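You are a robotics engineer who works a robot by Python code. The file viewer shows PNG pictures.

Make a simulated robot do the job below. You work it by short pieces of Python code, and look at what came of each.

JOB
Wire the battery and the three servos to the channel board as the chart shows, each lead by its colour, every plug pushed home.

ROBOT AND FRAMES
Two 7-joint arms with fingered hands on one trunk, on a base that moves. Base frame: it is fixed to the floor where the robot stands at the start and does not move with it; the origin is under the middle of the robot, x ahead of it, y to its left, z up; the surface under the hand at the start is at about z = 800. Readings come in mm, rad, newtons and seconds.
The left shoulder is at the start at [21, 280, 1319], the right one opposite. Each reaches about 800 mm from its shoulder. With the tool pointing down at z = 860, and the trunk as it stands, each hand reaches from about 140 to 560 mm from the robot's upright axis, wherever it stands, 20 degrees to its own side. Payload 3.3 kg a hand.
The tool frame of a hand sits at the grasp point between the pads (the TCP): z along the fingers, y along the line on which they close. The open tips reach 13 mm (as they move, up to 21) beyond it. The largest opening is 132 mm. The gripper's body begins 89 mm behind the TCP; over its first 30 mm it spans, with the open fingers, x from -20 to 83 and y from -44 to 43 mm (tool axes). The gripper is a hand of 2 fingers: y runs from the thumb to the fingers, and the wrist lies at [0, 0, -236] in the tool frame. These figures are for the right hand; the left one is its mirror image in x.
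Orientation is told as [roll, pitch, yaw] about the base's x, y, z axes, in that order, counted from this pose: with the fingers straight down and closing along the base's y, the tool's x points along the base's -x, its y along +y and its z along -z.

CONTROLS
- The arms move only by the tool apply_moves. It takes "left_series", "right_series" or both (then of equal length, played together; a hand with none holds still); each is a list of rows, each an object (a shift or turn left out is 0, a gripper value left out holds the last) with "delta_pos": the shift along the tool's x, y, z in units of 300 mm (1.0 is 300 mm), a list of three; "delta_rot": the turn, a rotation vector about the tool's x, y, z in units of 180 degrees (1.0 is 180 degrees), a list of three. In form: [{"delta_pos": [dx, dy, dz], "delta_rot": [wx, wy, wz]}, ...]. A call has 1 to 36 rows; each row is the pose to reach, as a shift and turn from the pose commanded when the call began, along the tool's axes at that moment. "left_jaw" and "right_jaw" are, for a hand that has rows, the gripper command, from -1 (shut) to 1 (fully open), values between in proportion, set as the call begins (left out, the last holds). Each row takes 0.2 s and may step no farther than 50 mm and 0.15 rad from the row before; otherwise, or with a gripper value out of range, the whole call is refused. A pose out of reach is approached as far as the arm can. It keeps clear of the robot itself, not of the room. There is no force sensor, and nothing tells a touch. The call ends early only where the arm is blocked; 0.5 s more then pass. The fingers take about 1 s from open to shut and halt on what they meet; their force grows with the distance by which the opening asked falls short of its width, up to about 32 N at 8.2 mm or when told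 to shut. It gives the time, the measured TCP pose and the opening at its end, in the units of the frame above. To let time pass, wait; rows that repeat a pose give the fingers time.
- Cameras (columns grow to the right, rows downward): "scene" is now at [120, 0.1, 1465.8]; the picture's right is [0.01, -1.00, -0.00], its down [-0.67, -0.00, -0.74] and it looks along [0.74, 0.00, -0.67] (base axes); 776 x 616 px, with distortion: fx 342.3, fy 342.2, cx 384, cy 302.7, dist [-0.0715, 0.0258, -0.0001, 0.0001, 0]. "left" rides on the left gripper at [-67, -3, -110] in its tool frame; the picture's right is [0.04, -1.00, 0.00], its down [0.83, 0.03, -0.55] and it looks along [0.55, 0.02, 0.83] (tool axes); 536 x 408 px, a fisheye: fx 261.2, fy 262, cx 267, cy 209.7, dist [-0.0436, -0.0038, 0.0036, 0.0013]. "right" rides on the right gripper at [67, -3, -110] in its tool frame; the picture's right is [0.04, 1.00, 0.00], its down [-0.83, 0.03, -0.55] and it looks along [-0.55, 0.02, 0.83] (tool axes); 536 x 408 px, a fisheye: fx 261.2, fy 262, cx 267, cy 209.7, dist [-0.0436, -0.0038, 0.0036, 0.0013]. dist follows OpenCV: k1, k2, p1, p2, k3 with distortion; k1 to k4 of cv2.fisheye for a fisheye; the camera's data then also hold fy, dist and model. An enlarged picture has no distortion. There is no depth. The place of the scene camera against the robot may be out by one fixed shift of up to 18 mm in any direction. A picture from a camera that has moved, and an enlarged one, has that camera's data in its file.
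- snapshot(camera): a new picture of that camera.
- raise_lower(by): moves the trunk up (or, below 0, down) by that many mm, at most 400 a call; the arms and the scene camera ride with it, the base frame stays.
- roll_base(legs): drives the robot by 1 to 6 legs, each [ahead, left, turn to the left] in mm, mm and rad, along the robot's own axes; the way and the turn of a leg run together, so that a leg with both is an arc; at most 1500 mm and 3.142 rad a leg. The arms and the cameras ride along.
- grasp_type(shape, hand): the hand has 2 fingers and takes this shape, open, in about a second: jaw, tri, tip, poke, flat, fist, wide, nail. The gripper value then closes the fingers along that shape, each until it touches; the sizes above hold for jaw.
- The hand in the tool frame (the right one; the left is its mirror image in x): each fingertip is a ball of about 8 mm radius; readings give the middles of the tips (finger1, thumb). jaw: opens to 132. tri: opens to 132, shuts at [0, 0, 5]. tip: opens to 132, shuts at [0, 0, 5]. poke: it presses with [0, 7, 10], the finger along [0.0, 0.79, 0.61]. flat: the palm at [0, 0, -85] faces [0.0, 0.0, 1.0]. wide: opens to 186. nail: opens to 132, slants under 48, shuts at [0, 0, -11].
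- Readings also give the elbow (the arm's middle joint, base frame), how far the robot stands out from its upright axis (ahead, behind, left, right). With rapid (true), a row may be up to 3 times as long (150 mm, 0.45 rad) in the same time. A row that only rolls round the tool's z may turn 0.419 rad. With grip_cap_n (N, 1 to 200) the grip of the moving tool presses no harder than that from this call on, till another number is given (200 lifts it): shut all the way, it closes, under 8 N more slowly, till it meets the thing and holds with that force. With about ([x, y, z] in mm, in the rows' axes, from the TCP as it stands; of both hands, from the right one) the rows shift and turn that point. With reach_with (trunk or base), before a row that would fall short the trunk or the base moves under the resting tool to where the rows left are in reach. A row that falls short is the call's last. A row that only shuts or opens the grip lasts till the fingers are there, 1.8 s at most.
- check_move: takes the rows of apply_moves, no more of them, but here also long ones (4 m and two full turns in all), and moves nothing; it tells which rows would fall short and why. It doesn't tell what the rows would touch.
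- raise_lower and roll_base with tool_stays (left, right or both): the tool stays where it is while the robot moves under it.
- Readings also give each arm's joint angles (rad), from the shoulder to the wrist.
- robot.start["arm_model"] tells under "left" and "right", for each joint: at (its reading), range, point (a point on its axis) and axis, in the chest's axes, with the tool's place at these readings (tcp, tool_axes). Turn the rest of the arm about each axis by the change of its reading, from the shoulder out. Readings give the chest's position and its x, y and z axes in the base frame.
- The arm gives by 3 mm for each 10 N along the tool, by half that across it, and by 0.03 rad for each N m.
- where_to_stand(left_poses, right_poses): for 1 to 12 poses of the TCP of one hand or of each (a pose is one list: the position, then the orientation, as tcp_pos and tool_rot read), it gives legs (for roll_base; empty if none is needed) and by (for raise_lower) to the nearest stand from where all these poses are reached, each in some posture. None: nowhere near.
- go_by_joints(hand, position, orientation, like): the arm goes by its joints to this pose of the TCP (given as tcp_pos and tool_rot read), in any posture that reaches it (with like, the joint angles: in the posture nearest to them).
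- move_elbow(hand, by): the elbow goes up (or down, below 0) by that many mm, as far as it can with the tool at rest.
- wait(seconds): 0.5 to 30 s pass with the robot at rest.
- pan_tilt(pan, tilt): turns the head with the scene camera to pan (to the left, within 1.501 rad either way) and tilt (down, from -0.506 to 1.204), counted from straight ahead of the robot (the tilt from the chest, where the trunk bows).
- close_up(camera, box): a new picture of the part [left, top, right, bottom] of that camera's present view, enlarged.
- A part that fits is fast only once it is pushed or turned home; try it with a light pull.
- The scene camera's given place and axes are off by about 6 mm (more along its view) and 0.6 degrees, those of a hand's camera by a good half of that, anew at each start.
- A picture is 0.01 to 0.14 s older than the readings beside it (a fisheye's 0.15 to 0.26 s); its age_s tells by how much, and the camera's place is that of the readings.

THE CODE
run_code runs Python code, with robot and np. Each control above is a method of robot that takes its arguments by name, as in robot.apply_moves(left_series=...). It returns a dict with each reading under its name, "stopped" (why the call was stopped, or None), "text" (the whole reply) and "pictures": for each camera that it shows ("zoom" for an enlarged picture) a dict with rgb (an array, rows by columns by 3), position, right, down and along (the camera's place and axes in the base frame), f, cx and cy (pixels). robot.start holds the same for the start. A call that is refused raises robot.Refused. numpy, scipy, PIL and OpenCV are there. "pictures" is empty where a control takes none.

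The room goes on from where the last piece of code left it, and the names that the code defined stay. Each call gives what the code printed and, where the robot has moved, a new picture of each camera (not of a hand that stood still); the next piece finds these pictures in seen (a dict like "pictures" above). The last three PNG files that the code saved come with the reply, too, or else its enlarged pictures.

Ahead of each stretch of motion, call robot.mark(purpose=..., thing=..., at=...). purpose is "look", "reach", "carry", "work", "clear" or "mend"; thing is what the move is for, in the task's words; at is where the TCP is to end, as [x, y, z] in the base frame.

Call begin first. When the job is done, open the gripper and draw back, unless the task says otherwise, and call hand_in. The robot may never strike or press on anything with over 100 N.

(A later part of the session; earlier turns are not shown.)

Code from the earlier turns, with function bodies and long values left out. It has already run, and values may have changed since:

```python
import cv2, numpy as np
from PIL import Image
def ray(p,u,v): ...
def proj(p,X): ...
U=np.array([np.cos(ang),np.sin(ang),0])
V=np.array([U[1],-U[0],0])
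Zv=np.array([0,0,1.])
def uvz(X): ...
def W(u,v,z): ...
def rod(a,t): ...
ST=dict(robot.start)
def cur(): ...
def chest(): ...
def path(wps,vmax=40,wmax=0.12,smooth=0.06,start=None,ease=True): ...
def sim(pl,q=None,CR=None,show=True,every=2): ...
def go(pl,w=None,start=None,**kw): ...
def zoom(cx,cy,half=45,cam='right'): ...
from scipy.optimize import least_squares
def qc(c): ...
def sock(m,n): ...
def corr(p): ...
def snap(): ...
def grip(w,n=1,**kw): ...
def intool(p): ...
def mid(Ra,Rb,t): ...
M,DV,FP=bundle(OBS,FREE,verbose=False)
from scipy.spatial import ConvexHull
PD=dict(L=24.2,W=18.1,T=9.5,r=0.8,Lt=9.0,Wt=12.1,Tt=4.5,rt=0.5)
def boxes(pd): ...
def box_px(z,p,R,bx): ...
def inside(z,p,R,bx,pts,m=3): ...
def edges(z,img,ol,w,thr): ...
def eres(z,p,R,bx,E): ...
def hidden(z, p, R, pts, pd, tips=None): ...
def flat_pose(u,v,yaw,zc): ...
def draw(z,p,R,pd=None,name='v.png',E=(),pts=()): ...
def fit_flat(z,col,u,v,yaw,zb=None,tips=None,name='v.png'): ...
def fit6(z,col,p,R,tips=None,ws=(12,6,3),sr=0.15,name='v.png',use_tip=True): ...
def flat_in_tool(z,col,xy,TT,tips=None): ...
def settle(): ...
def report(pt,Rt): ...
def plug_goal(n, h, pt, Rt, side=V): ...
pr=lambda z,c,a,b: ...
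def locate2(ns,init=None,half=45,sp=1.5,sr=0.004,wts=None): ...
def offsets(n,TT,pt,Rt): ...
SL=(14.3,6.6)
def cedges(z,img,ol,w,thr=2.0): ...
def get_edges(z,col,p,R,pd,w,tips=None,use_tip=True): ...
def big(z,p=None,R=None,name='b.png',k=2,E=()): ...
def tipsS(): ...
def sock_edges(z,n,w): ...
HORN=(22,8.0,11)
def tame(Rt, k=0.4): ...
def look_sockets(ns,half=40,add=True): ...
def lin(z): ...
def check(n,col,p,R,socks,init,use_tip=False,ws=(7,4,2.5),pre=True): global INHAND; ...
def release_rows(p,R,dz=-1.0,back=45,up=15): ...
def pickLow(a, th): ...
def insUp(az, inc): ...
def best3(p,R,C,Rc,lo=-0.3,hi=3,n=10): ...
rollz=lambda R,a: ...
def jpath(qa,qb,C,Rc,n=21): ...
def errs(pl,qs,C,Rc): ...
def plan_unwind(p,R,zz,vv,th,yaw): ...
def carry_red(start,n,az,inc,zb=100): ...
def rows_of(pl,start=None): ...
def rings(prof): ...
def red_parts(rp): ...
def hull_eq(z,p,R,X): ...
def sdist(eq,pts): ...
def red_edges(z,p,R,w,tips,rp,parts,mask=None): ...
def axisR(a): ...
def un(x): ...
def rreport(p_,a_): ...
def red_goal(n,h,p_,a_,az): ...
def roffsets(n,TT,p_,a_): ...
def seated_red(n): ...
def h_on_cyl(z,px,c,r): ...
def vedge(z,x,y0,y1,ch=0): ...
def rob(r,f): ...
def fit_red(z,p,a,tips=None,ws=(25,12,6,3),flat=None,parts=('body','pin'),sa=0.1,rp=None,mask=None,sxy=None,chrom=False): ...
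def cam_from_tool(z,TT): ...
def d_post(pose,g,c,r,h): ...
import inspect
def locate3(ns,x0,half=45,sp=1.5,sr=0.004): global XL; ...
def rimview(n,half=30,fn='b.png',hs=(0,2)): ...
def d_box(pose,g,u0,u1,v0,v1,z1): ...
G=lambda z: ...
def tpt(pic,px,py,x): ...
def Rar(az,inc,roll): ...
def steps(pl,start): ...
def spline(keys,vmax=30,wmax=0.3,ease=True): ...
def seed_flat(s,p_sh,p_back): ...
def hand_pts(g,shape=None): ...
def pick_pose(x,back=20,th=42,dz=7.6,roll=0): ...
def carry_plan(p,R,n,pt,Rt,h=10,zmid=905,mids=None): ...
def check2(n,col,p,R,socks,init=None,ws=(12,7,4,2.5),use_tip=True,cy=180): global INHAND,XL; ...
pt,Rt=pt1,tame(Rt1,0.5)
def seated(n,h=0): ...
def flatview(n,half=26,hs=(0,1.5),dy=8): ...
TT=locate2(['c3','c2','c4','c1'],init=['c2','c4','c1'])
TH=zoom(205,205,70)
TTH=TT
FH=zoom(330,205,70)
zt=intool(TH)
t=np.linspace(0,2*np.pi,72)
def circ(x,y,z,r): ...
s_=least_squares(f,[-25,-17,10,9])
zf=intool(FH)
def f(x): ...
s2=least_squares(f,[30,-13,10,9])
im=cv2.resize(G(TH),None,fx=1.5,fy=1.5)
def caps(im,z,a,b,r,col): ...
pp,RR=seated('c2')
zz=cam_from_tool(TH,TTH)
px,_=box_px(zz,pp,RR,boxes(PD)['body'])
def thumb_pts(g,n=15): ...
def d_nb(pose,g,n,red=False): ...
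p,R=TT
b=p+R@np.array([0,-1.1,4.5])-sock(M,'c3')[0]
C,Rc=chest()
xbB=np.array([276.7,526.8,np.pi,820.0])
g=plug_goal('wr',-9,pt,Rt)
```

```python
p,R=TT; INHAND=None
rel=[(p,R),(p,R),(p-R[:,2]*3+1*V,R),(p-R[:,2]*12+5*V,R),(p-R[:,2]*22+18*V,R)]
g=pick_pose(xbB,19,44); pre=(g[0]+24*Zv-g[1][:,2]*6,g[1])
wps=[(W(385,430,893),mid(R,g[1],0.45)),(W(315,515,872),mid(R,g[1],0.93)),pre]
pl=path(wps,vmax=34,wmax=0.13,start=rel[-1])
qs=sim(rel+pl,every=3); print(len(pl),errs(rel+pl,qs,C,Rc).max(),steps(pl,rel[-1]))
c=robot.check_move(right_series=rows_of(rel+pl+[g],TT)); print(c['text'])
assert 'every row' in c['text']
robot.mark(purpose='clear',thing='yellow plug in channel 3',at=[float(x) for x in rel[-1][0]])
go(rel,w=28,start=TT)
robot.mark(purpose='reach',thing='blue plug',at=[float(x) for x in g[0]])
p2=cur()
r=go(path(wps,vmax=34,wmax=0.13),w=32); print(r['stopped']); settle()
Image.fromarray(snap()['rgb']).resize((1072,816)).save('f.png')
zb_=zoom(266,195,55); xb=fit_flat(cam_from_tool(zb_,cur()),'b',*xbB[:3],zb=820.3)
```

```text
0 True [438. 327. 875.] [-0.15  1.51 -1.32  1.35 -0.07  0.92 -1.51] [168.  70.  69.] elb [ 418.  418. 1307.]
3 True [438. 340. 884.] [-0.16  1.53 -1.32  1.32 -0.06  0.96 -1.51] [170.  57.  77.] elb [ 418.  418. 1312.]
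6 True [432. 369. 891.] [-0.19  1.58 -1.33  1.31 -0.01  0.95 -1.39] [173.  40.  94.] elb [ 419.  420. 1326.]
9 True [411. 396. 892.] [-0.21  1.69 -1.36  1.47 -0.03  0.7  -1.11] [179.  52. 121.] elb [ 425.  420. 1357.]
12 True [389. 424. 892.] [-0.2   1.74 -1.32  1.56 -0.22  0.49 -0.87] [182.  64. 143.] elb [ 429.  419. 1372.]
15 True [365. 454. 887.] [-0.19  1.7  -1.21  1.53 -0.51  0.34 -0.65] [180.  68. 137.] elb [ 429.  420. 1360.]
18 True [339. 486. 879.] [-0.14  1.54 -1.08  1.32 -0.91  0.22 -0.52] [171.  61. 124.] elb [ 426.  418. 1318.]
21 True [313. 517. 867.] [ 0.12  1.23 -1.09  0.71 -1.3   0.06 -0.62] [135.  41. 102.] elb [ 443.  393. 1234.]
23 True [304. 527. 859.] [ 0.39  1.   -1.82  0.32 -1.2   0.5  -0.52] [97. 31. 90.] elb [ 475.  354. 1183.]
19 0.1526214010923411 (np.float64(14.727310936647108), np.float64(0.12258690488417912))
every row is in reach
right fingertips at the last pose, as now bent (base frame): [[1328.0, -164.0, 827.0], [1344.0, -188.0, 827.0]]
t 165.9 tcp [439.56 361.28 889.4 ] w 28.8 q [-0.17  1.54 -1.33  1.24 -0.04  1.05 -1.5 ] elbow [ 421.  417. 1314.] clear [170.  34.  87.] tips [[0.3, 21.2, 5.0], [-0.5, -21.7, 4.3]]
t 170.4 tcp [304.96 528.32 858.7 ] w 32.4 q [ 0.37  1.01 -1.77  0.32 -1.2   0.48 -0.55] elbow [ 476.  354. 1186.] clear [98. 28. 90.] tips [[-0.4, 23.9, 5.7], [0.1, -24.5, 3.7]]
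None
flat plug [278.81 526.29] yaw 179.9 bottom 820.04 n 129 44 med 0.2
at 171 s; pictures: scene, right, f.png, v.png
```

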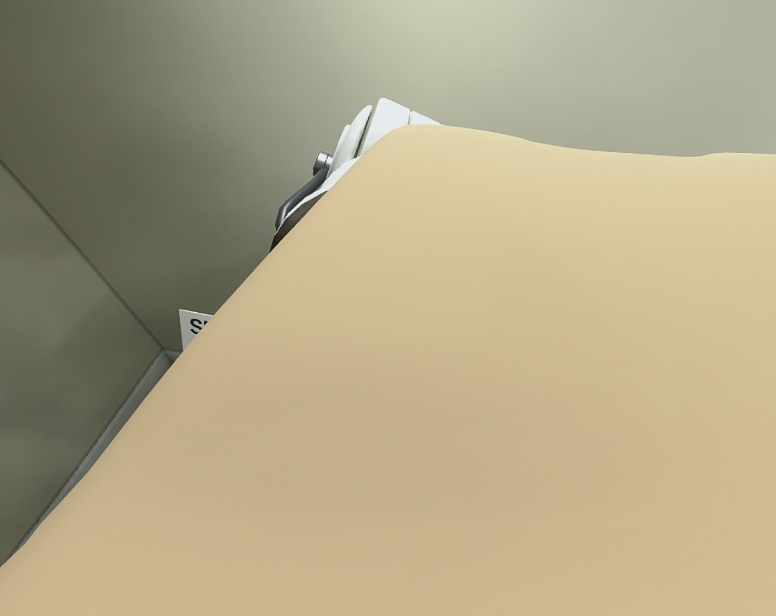

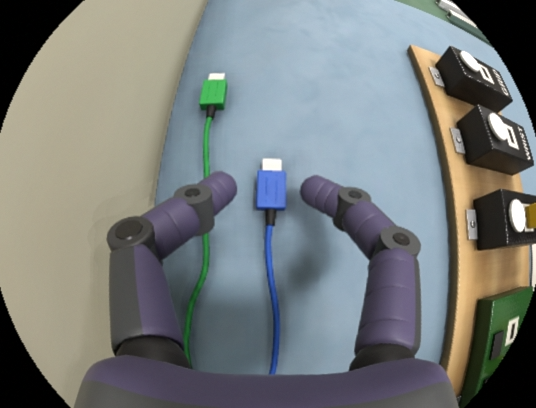

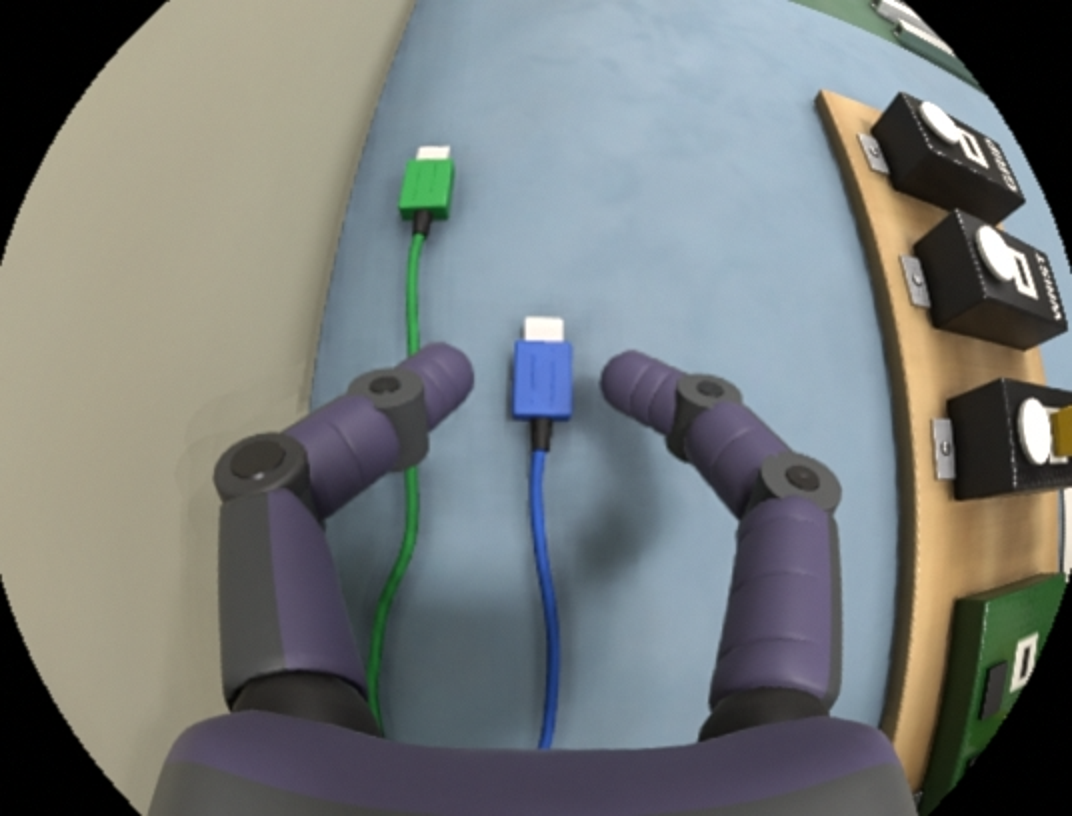

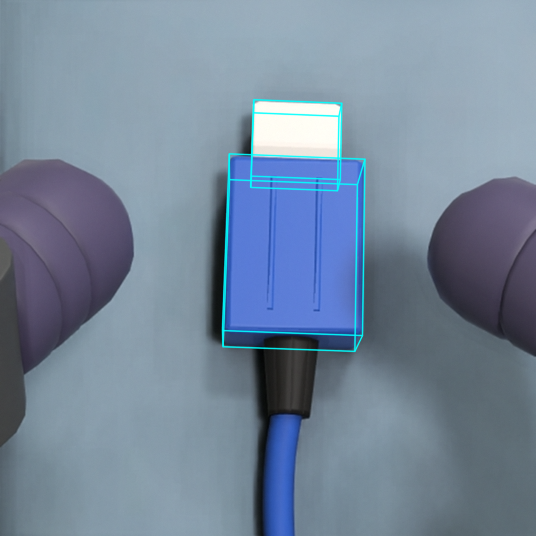

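```python
s=cam_from_tool(snap(),cur())
zg=cam_from_tool(zoom(214,95,35),cur()); xgB=fit_flat(zg,'g',*seed_flat(s,(215,79),(212,104)),zb=820.0,name='s.png')
g=pick_pose(xb,17.5,44,dz=7.8); g=(g[0]+g[1][:,1]*0.8,g[1])
pl=path([g],vmax=11); c=robot.check_move(right_series=rows_of(pl)); assert 'every row' in c['text'],c['text']
r=go(pl,w=28); print(r['stopped'])
grip(0,n=6,grip_cap_n=10)
zb_=zoom(266,185,48)
p,R=flat_pose(*xb[:3],xb[3]+5); T_=cur()
pt,Rt=fit6(intool(zb_),'b',T_[1].T@(p-T_[0]),T_[1].T@R,tipsS(),ws=(25,18,9,5,2.5),sr=0.03); report(pt,Rt)
```

```text
flat plug [204.29 571.39] yaw 179.7 bottom 820.55 n 147 40 med 0.42
t 172.4 tcp [300.11 523.86 832.8 ] w 28.4 q [ 0.36  0.93 -2.11  0.31 -0.96  0.74 -0.26] elbow [ 471.  342. 1165.] clear [83. 33. 65.] tips [[0.4, 20.8, 5.1], [-0.4, -21.7, 3.6]]
None
t 173.7 tcp [299.54 526.94 832.6 ] w 15.4 q [ 0.36  0.93 -2.11  0.31 -0.96  0.73 -0.26] elbow [ 471.  342. 1165.] clear [83. 33. 65.] tips [[0.4, 13.8, 3.5], [0.7, -15.8, 3.8]]
fit6 n 114 59 med 0.26
ball in plug axes [-17.55   0.62   5.39] tilt 43.1 width axis in tool [-0.01 -1.    0.01]
at 174 s; pictures: scene, right, s.png, v.png
```

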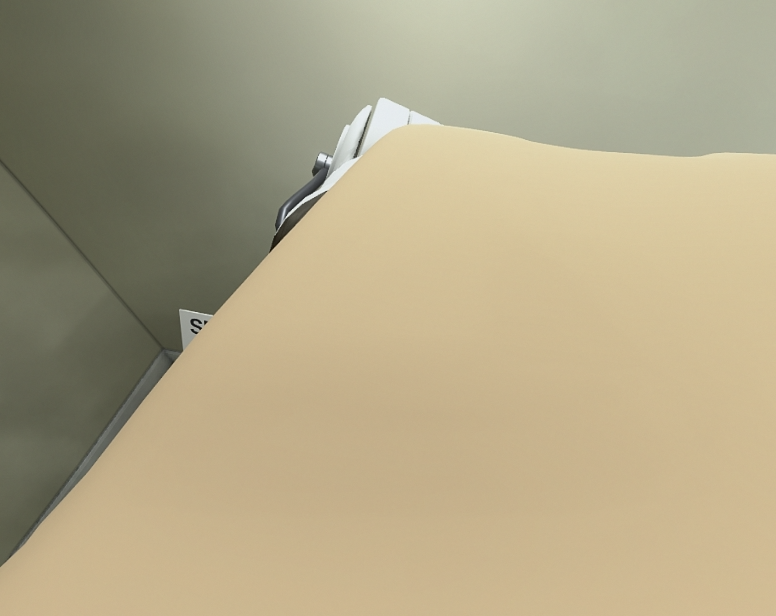

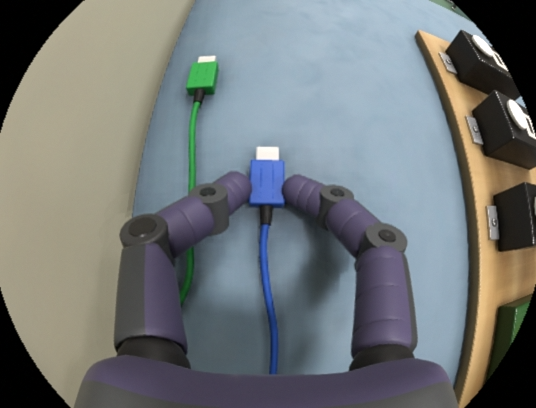

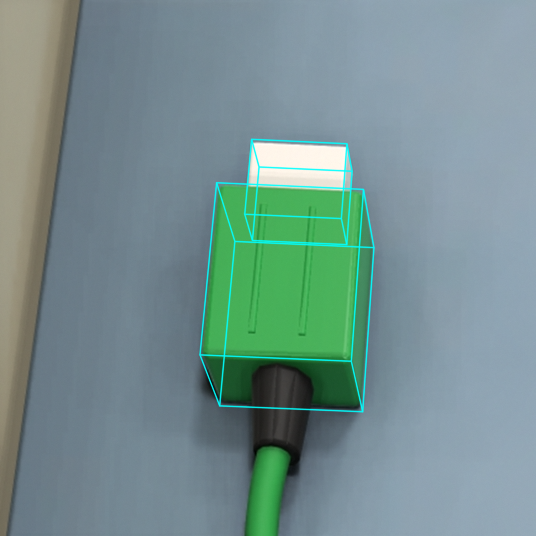

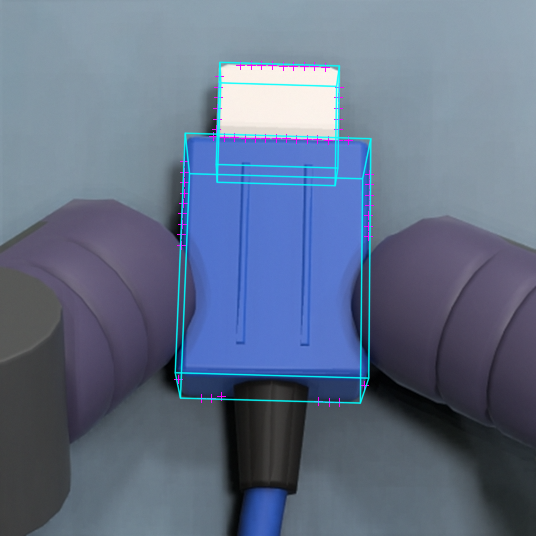

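```python
cm=g; p,R=cm
lift=[(p+d*Zv,R) for d in (3,9,17,25)]
pl=path(carry_plan(lift[-1][0],R,'wr',pt,Rt,h=11,mids=[(272,445,895)]),vmax=26,wmax=0.125,start=lift[-1])
qs=sim(lift+pl,every=3); print(len(pl),errs(lift+pl,qs,*chest()).max())
print([(uvz(x[0]+x[1]@(pt+9*Rt[:,0]))).round() for x in pl][::2])
c=robot.check_move(right_series=rows_of(lift+pl,cm)); print(c['text'])
robot.mark(purpose='carry',thing='blue plug to the WRIST servo',at=[float(x) for x in pl[-1][0]])
go(lift,start=cm)
zb_=zoom(266,185,48)
pt1,Rt1=fit6(intool(zb_),'b',pt,Rt,tipsS(),ws=(25,18,9,5,2.5),sr=0.1); report(pt1,Rt1)
```

```text
0 True [300. 525. 834.] [ 0.38  0.92 -2.15  0.31 -0.95  0.76 -0.25] [82. 33. 65.] elb [ 469.  342. 1165.]
3 True [300. 525. 856.] [ 0.38  1.   -1.79  0.33 -1.19  0.48 -0.52] [97. 33. 87.] elb [ 473.  355. 1182.]
6 True [294. 508. 865.] [-0.26  1.35 -0.84  1.02 -1.12  0.1  -0.55] [151.  48. 103.] elb [ 413.  409. 1267.]
9 True [285. 482. 877.] [-0.74  1.65 -0.93  1.45 -0.35  0.3  -0.44] [176.  58. 125.] elb [ 430.  420. 1340.]
12 True [276. 455. 890.] [-0.84  1.7  -1.2   1.51  0.23  0.38 -0.61] [178.  56. 141.] elb [ 432.  420. 1351.]
15 True [263. 418. 902.] [-0.91  1.62 -1.35  1.45  0.63  0.5  -0.84] [176.  57. 147.] elb [ 411.  422. 1339.]
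18 True [248. 371. 915.] [-0.95  1.49 -1.41  1.34  0.89  0.67 -1.07] [172.  62. 134.] elb [ 379.  420. 1319.]
21 True [238. 331. 911.] [-0.91  1.36 -1.41  1.2   0.94  0.85 -1.28] [162.  69. 107.] elb [ 349.  413. 1294.]
22 True [237. 327. 909.] [-0.9   1.34 -1.41  1.19  0.93  0.88 -1.3 ] [160.  70. 102.] elb [ 346.  412. 1290.]
19 0.16864897505725543
[array([270., 524., 849.]), array([267., 511., 852.]), array([263., 495., 856.]), array([261., 478., 861.]), array([258., 460., 865.]), array([255., 435., 871.]), array([250., 403., 878.]), array([244., 369., 885.]), array([239., 335., 887.]), array([237., 319., 879.])]
every row is in reach
right fingertips at the last pose, as now bent (base frame): [[1162.0, -41.0, 906.0], [1187.0, -25.0, 906.0]]
t 175.8 tcp [300.06 523.94 857.  ] w 14.0 q [ 0.34  1.07 -1.61  0.43 -1.23  0.34 -0.54] elbow [ 471.  364. 1197.] clear [107.  34.  90.] tips [[0.8, 14.7, 4.8], [-0.3, -16.1, 4.4]]
fit6 n 119 61 med 0.18
ball in plug axes [-17.04   1.1    5.21] tilt 44.1 width axis in tool [-0.01 -1.    0.01]
at 176 s; pictures: scene, right, v.png
```

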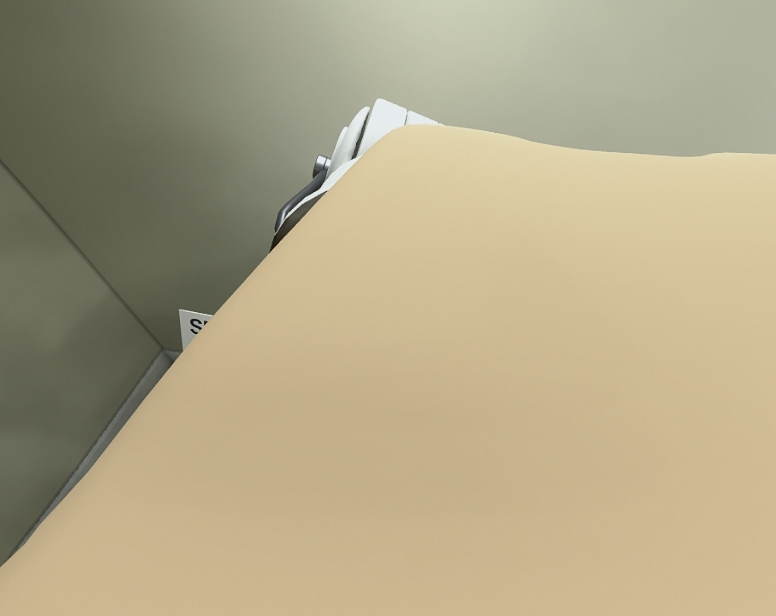

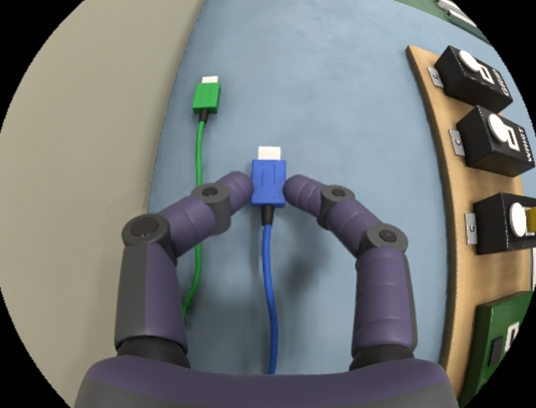

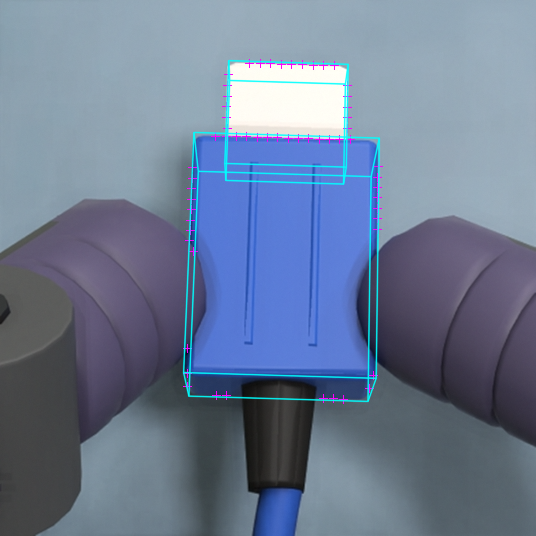

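```python
pt,Rt=pt1,Rt1
pl=path(carry_plan(lift[-1][0],R,'wr',pt,Rt,h=12,mids=[(272,445,895)]),vmax=26,wmax=0.125,start=lift[-1])
r=go(pl,start=lift[-1],grip_cap_n=13); print(r['stopped']); settle()
Image.fromarray(snap()['rgb']).resize((1072,816)).save('f.png')
zb_=zoom(266,180,48)
pt1,Rt1=fit6(intool(zb_),'b',pt,Rt,tipsS(),ws=(25,18,9,5,2.5),sr=0.1); report(pt1,Rt1)
INHAND=(pt1,Rt1)
px=proj(snap(),sock(M,'wr')[0])[0]; Image.fromarray(G(zoom(px[0],px[1]+15,60))).resize((1072,1072)).save('b.png')
```

```text
t 180.8 tcp [239.47 327.32 910.4 ] w 13.7 q [-0.67  1.28 -1.8   1.05  1.23  0.81 -1.09] elbow [ 348.  403. 1267.] clear [151.  63. 102.] tips [[-0.4, 13.6, 4.8], [-0.3, -15.4, 4.8]]
None
fit6 n 110 63 med 0.17
ball in plug axes [-17.15   0.95   5.32] tilt 47.9 width axis in tool [-0.02 -1.    0.02]
at 181 s; pictures: scene, right, f.png, v.png, b.png
```

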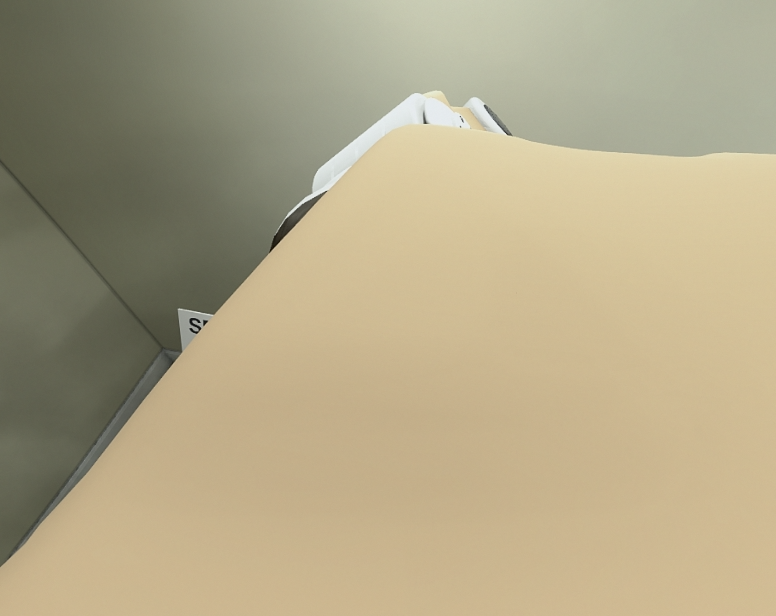

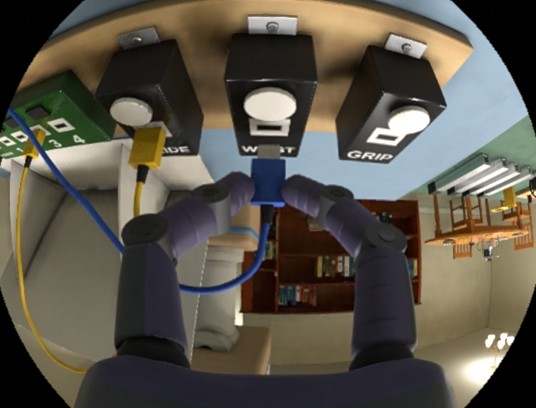

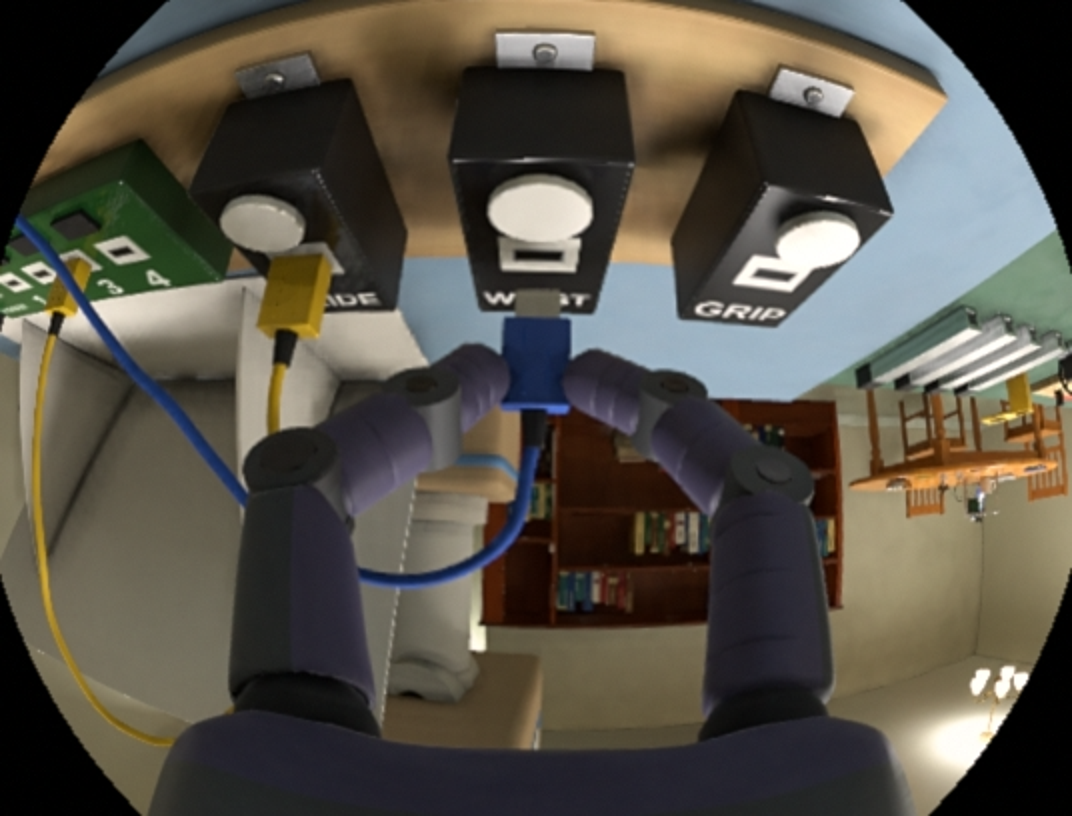

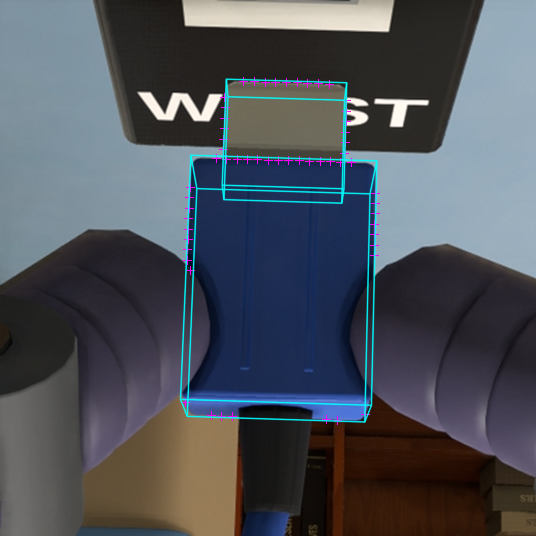

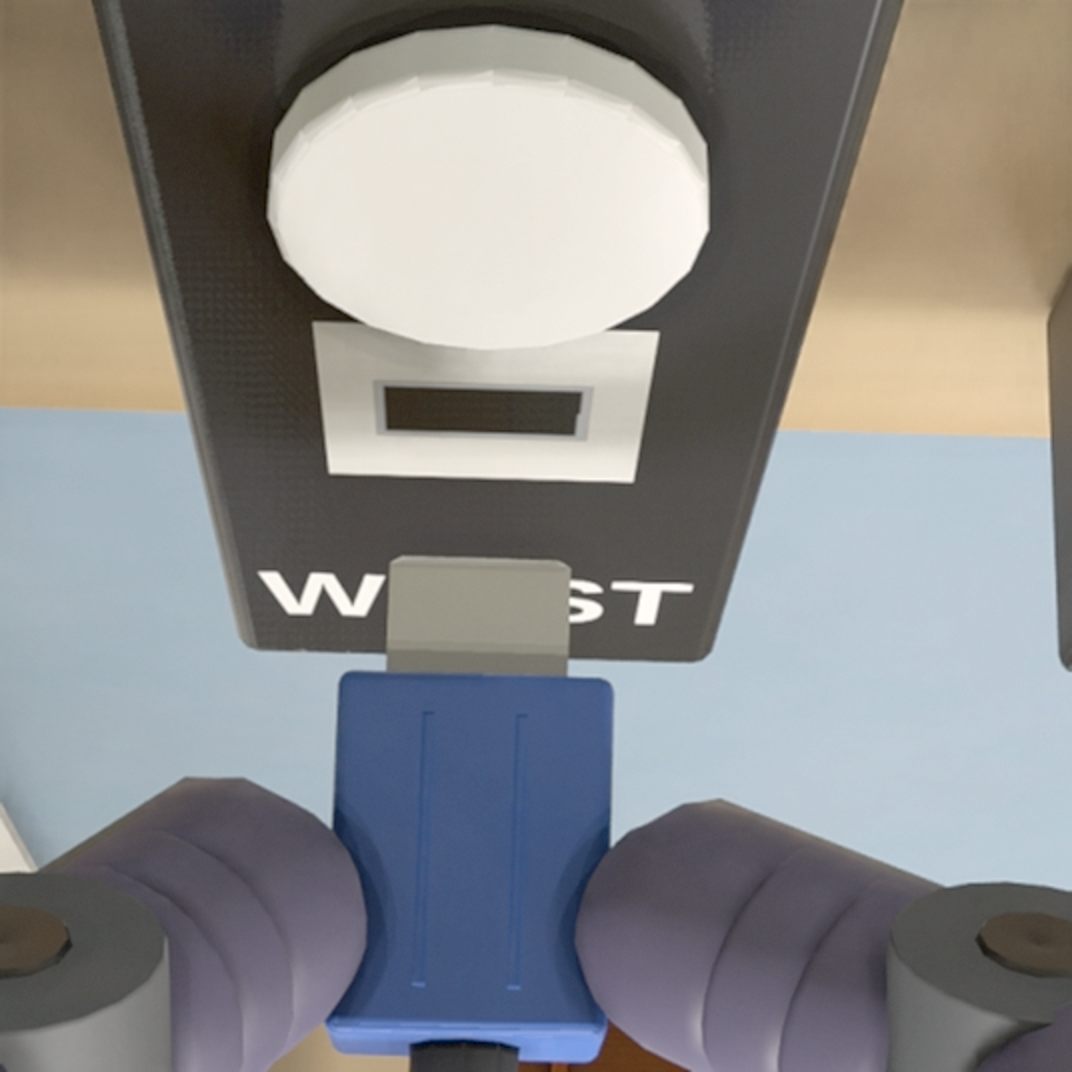

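```python
pt,Rt=pt1,tame(Rt1,0.5); INHAND=(pt,Rt)
TT=locate2(['wr','gr','c4']); XL=list(DV.values())[-1].copy(); offsets('wr',TT,pt,Rt)
g=plug_goal('wr',2.5,pt,Rt); pl=path([g],vmax=4,start=TT,ease=False)
go(pl+[pl[-1]],w=0,start=TT,grip_cap_n=18); settle()
TT,pt1,Rt1=check2('wr','b',pt,Rt,['wr','gr','c4'])
```

```text
cam corr [ 0.09 -4.43  0.31] mrad [ 1.45 -0.34  1.58] n [1, 1, 36] med 0.2 true tcp [240.49 321.69 907.38] read [239.16 327.24 910.5 ]
tip offset u,v,z [ 3.07 -3.8   9.05] lean deg u,v [-0.14  4.04] yaw 0.3
t 182.3 tcp [235.75 331.94 902.5 ] w 13.7 q [-0.87  1.11 -1.36  0.74  1.22  1.12 -0.94] elbow [ 305.  385. 1249.] clear [140.  51.  85.] tips [[0.0, 13.1, 3.2], [0.6, -16.1, 4.4]]
fit6 n 107 60 med 0.18
ball in plug axes [-17.8    1.04   6.18] tilt 47.7 width axis in tool [-0.04 -1.    0.08]
cam corr [ 0.8  -4.93  0.86] mrad [ 3.69 -1.35  1.55] n [0, 2, 35] med 0.23 true tcp [237.01 326.65 900.47] read [235.59 332.19 902.6 ]
tip offset u,v,z [-0.84 -1.11  2.79] lean deg u,v [-1.29 -0.33] yaw -4.1
at 183 s; pictures: scene, right, b.png
```

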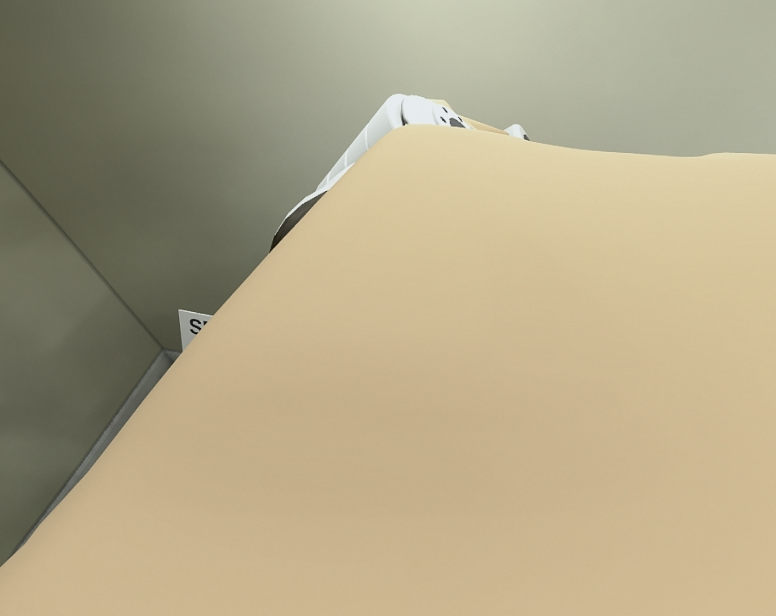

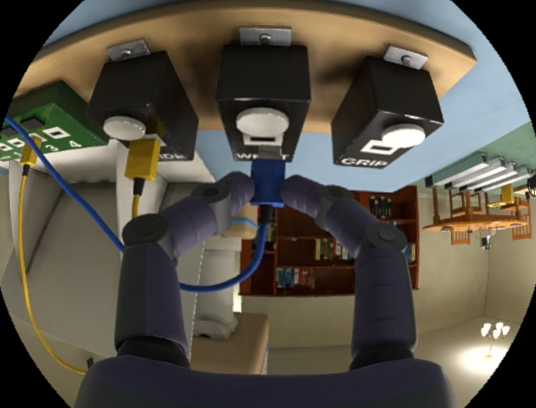

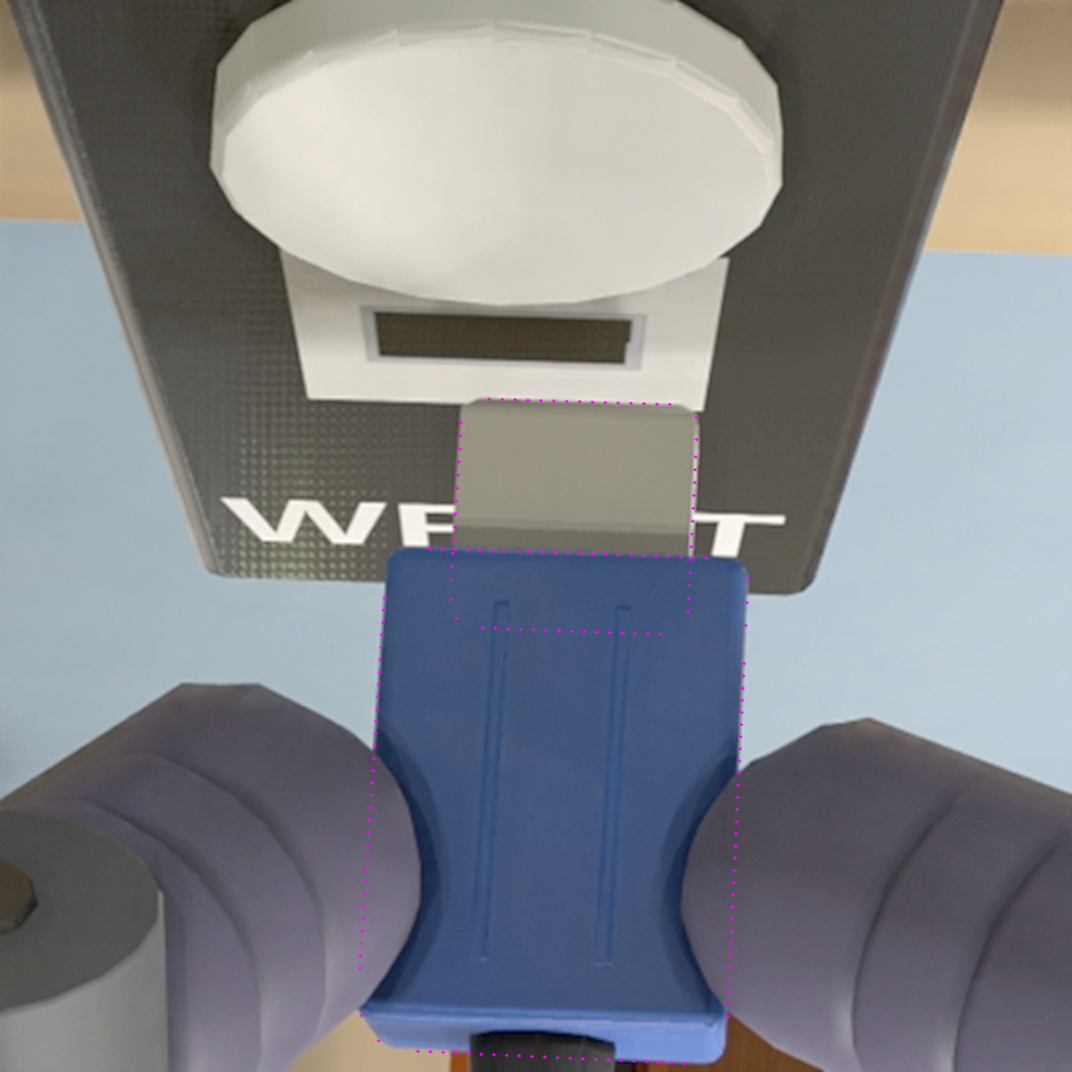

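```python
print(M)
zs=cam_from_tool(zoom(262,140,35),cur())
im=cv2.resize(G(zs),None,fx=2,fy=2,interpolation=cv2.INTER_CUBIC)
P=proj(zs,sock(M,'wr')[1]); cv2.polylines(im,[((P+0.5)*2-0.5).round().astype(np.int32)],True,(0,255,255),1)
Image.fromarray(im).save('b.png')
```

```text
{'u0': np.float64(438.2017218098554), 'v0': np.float64(319.38622952942995), 'z0': np.float64(852.1936113791376), 'phi': np.float64(0.003745591944405596), 'a': np.float64(22.300640253426028), 'b': np.float64(19.31305665164985), 'p': np.float64(34.203450889490206), 'pw': np.float64(108.58773820175213), 's0': np.float64(-128.65102993007463), 'ps': np.float64(72.20916531820413), 'vs': np.float64(0.08396574840172236), 'hs': np.float64(16.168005531453876), 'ub': np.float64(198.2129165961945), 'vb': np.float64(0.011024095440695167), 'hb': np.float64(14.055358275075966)}
at 183 s; pictures: b.png
```

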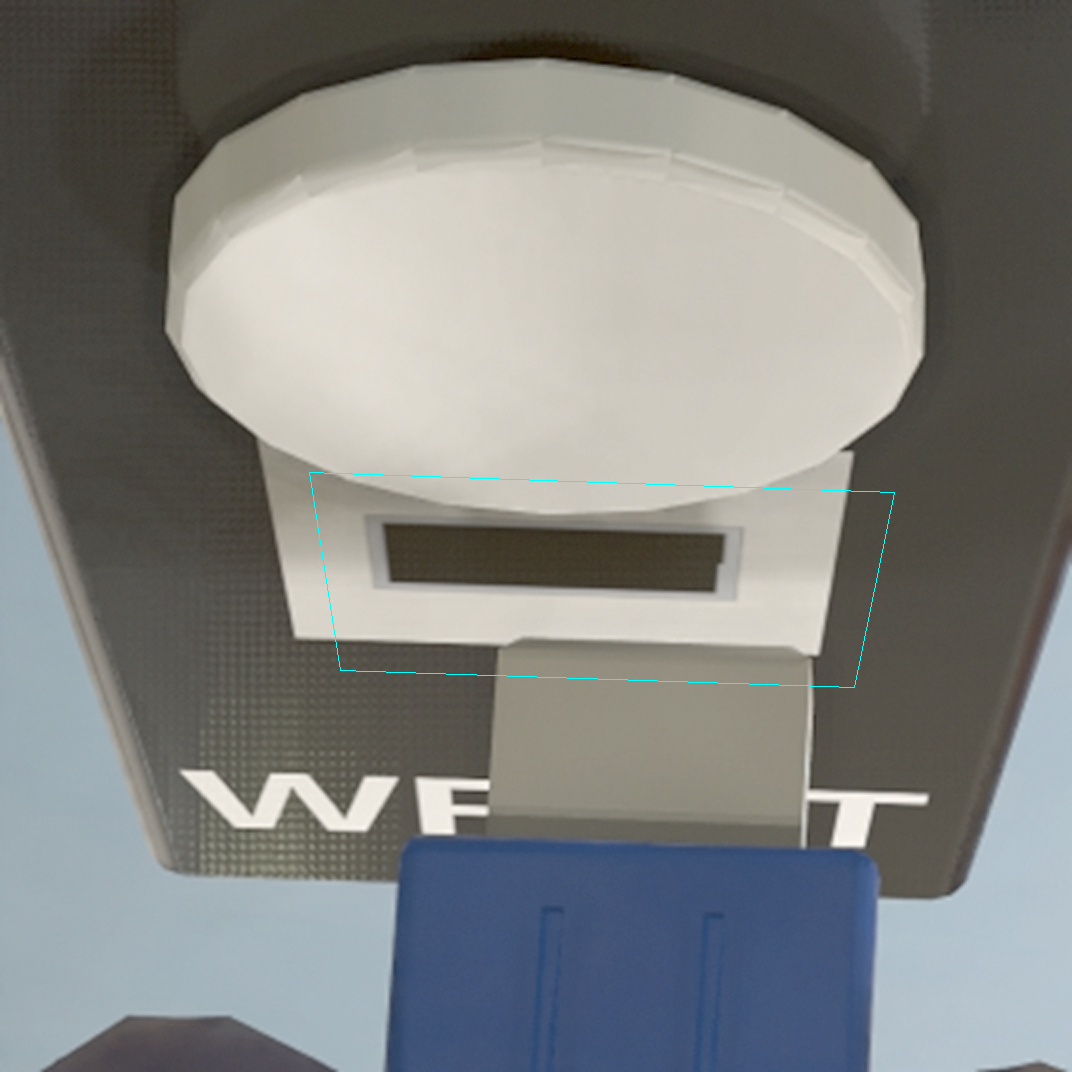

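```python
from scipy.ndimage import map_coordinates
def coarse(n,half=45,rng_=70):
    full=snap(); c,cs,e1,e2=sock(M,n); px=proj(full,c)[0]; z=zoom(px[0],px[1],half)
    img=cv2.GaussianBlur(z['rgb'].astype(float).min(2),(0,0),1.2)
    P=lambda L:proj(z,[c+a*e1+b*e2 for a,b in L])
    wh=P([(s*a,b) for s in (1,-1) for a in (8.5,10.3) for b in (-8.5,-5,-2,1,4)]+[(a,-8.3) for a in (-6,-3,0,3,6)])
    dk=P([(s*12.2,b) for s in (1,-1) for b in (-8.5,-5,-2,1,4)]+[(a,-11.2) for a in (-10,-8,8,10)]+[(a,0) for a in (-5.5,5.5)])
    best=(-1e9,0,0)
    for dx in range(-rng_,rng_+1,2):
        for dy in range(-rng_,rng_+1,2):
            f=lambda Q:map_coordinates(img,[Q[:,1]+dy,Q[:,0]+dx],order=0,mode='nearest')
            sc=f(wh).mean()-f(dk).mean()
            if sc>best[0]: best=(sc,dx,dy)
    q=proj(z,c)[0]+best[1:]; o,d=ray(z,*q); d=d/np.linalg.norm(d); X=o+d*np.linalg.norm(c-o)
    return np.r_[c-X,0,0,0]
def locate4(ns,x0=None,sp=3.0):
    if x0 is None: x0=coarse(ns[0])
    return locate3(ns,x0,sp=sp,sr=0.004)
TT=locate4(['wr']); offsets('wr',TT,pt1,Rt1)
TT2=locate3(['wr','gr'],XL,sp=3); offsets('wr',TT2,pt1,Rt1)
print(coarse('gr')[:3]@np.c_[U,V,Zv],coarse('wr')[:3]@np.c_[U,V,Zv],coarse('c4')[:3]@np.c_[U,V,Zv])
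```

```text
cam corr [-2.47 -2.52  3.44] mrad [-0.1   0.2   0.04] n [13] med 0.07 true tcp [233.85 329.11 902.75] read [235.59 332.19 902.6 ]
tip offset u,v,z [-4.09  1.43  5.05] lean deg u,v [-1.48 -0.19] yaw -4.0
cam corr [-2.8  -2.77  2.77] mrad [ 2.95  1.64 -2.16] n [13, 43] med 0.23 true tcp [233.81 328.78 902.5 ] read [235.59 332.19 902.6 ]
tip offset u,v,z [-4.09  1.    4.84] lean deg u,v [-1.45 -0.39] yaw -3.9
[-1.63 -0.84  3.91] [-1.98 -1.63  3.76] [-1.36 -3.18  2.76]
at 183 s; pictures: s.png
```

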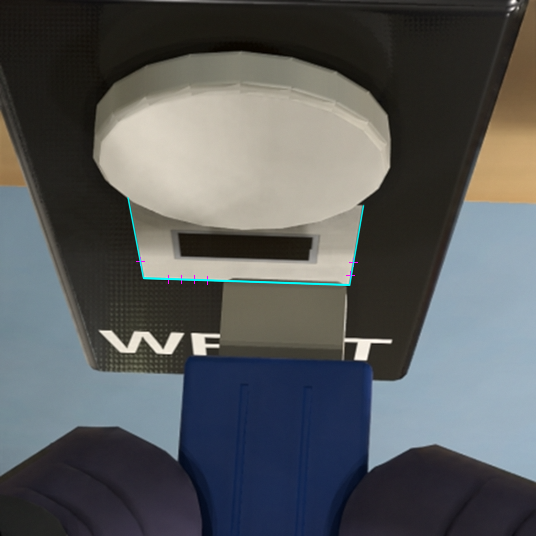

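```python
print(HORN,SL)
zs=corr(zoom(262,135,35)); c,cs,e1,e2=sock(M,'wr')
im=cv2.resize(G(zs),None,fx=2,fy=2,interpolation=cv2.INTER_CUBIC)
ring=[c+e2*HORN[0]+Zv*h+HORN[2]*(np.cos(t_)*e1+np.sin(t_)*e2) for t_ in np.linspace(0,6.28,24) for h in (HORN[1]-3,HORN[1])]
px=proj(zs,ring); cv2.polylines(im,[((px[ConvexHull(px).vertices]+0.5)*2-0.5).round().astype(np.int32)],True,(255,0,0),1)
for a,b in ((M['a'],M['b']),SL):
    P=proj(zs,[c+su*a/2*e1+sv*b/2*e2 for su,sv in ((-1,1),(-1,-1),(1,-1),(1,1))]); cv2.polylines(im,[((P+0.5)*2-0.5).round().astype(np.int32)],True,(0,255,255),1)
Image.fromarray(im).save('b.png')
```

```text
(22, 8.0, 11) (14.3, 6.6)
at 183 s; pictures: b.png
```

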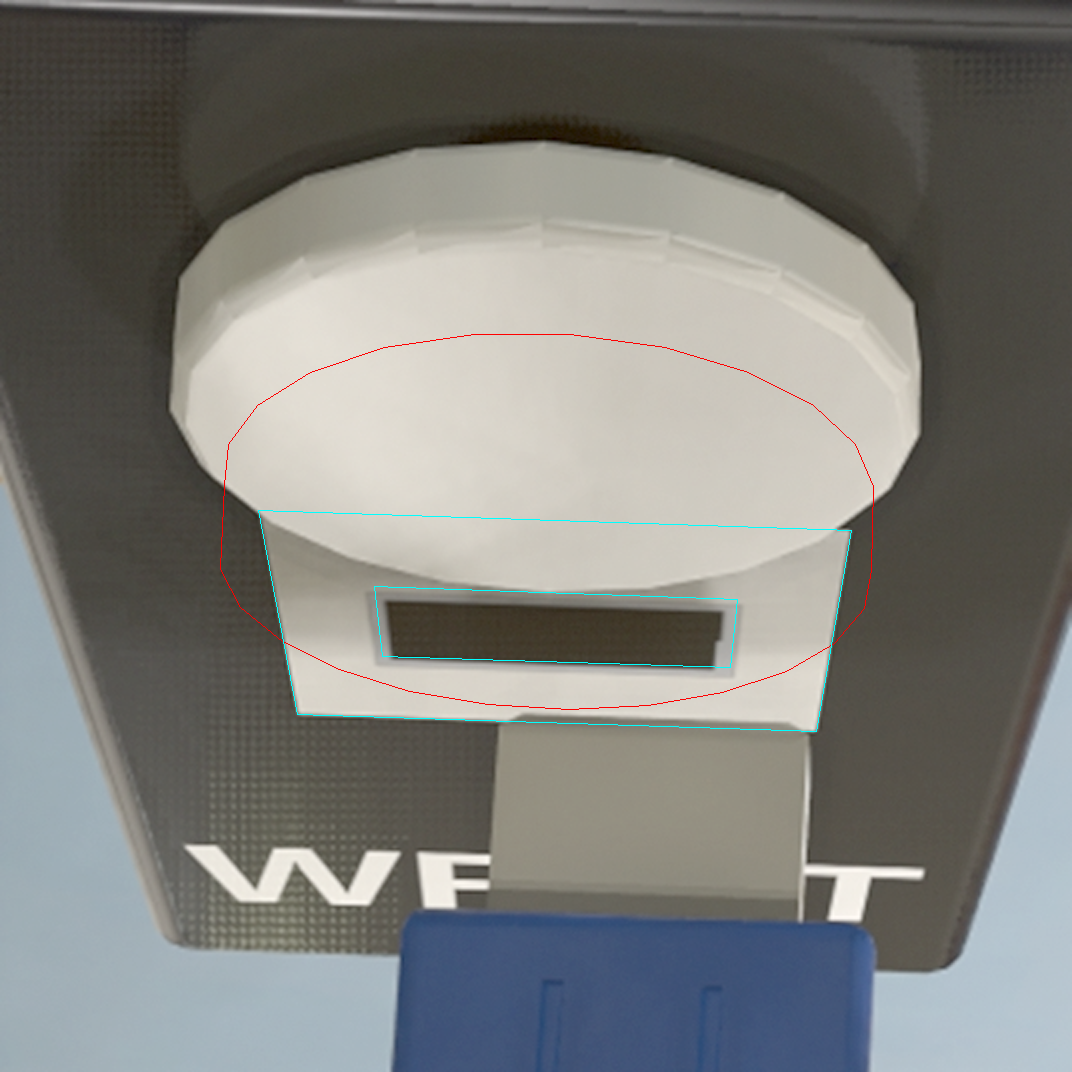

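```python
def f(x):
    v_,h,r,th=x; A=proj(zs,[c+e2*v_+Zv*h+r*(np.cos(a)*e1+np.sin(a)*e2) for a in t])*2; B=proj(zs,[c+e2*v_+Zv*(h-th)+r*(np.cos(a)*e1+np.sin(a)*e2) for a in t])*2
    return [A[:,0].max()-A[:,0].min()-752,A[:,1].max()-591,A[:,1].min()-226,B[:,1].min()-141,(r-12)*3]
s_=least_squares(f,[28,7,12,3]); print(s_.x,s_.fun); HORN=tuple(s_.x[:3])
src=inspect.getsource(sock_edges).replace("if n not in('pw','bat')","if n not in('pw','bat','sl','wr','gr')").replace("int(l/8)","int(l/4)")
exec(src)
zb_=zoom(266,180,48)
pt1,Rt1=fit6(intool(zb_),'b',pt1,tame(Rt1,0.2),tipsS(),ws=(7,4,2.5),sr=0.01); report(pt1,Rt1); INHAND=(pt1,Rt1)
TT=locate3(['wr'],XL,half=35,sp=3); offsets('wr',TT,pt1,Rt1)
TT2=locate3(['wr','gr'],XL,half=35,sp=3); offsets('wr',TT2,pt1,Rt1)
```

```text
[28.77  5.97 12.    2.68] [ 1.   -2.33  1.9   0.   -0.01]
fit6 n 107 60 med 0.2
ball in plug axes [-17.8    1.03   6.18] tilt 47.7 width axis in tool [-0.04 -1.    0.08]
cam corr [-2.86 -2.09  3.13] mrad [ 2.56  1.49 -2.43] n [74] med 0.04 true tcp [233.78 329.46 902.81] read [235.59 332.19 902.6 ]
tip offset u,v,z [-4.12  1.7   5.15] lean deg u,v [-1.47 -0.34] yaw -3.9
cam corr [-3.41 -2.47  2.83] mrad [ 3.9   1.02 -6.08] n [74, 112] med 0.24 true tcp [233.72 329.06 902.63] read [235.59 332.19 902.6 ]
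tip offset u,v,z [-4.11  1.28  4.96] lean deg u,v [-1.41 -0.39] yaw -3.7
at 183 s; pictures: v.png, s.png
```

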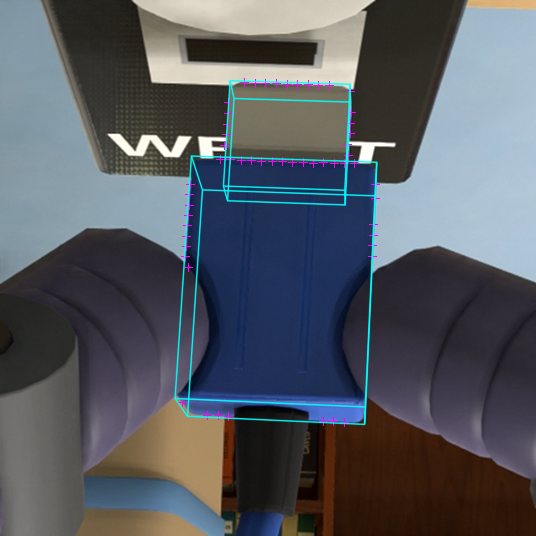

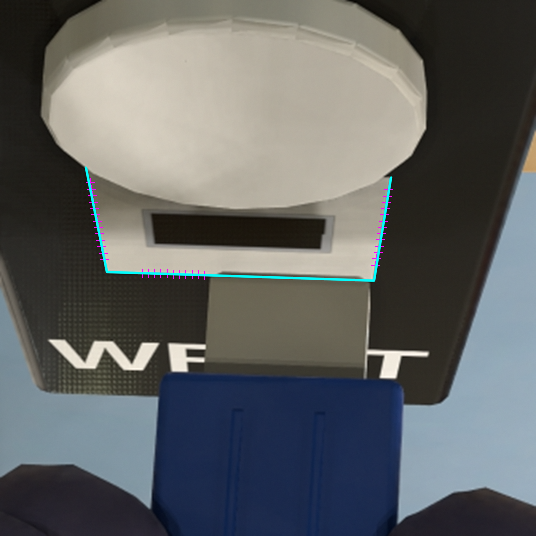

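```python
pt,Rt=pt1,tame(Rt1,0.75)
g=plug_goal('wr',2.2,pt,Rt); pl=path([g],vmax=3,start=TT,ease=False)
go(pl+[pl[-1]],start=TT); settle()
XL=coarse('wr')
TT,pt1,Rt1=check2('wr','b',pt1,Rt1,['wr'])
```

```text
t 183.8 tcp [238.05 331.89 899.8 ] w 13.7 q [-0.94  1.07 -1.23  0.72  1.21  1.15 -0.94] elbow [ 293.  377. 1247.] clear [138.  55.  84.] tips [[0.0, 13.1, 3.2], [0.6, -16.1, 4.4]]
fit6 n 107 60 med 0.18
ball in plug axes [-17.8    1.02   6.27] tilt 47.9 width axis in tool [-0.04 -1.    0.08]
cam corr [-3.06 -2.76  3.02] mrad [ 0.13  0.57 -1.69] n [48] med 0.06 true tcp [236.52 328.13 900.36] read [237.89 331.78 899.8 ]
tip offset u,v,z [-0.06  0.74  2.56] lean deg u,v [0.27 0.55] yaw -1.3
at 184 s; pictures: scene, b.png
```

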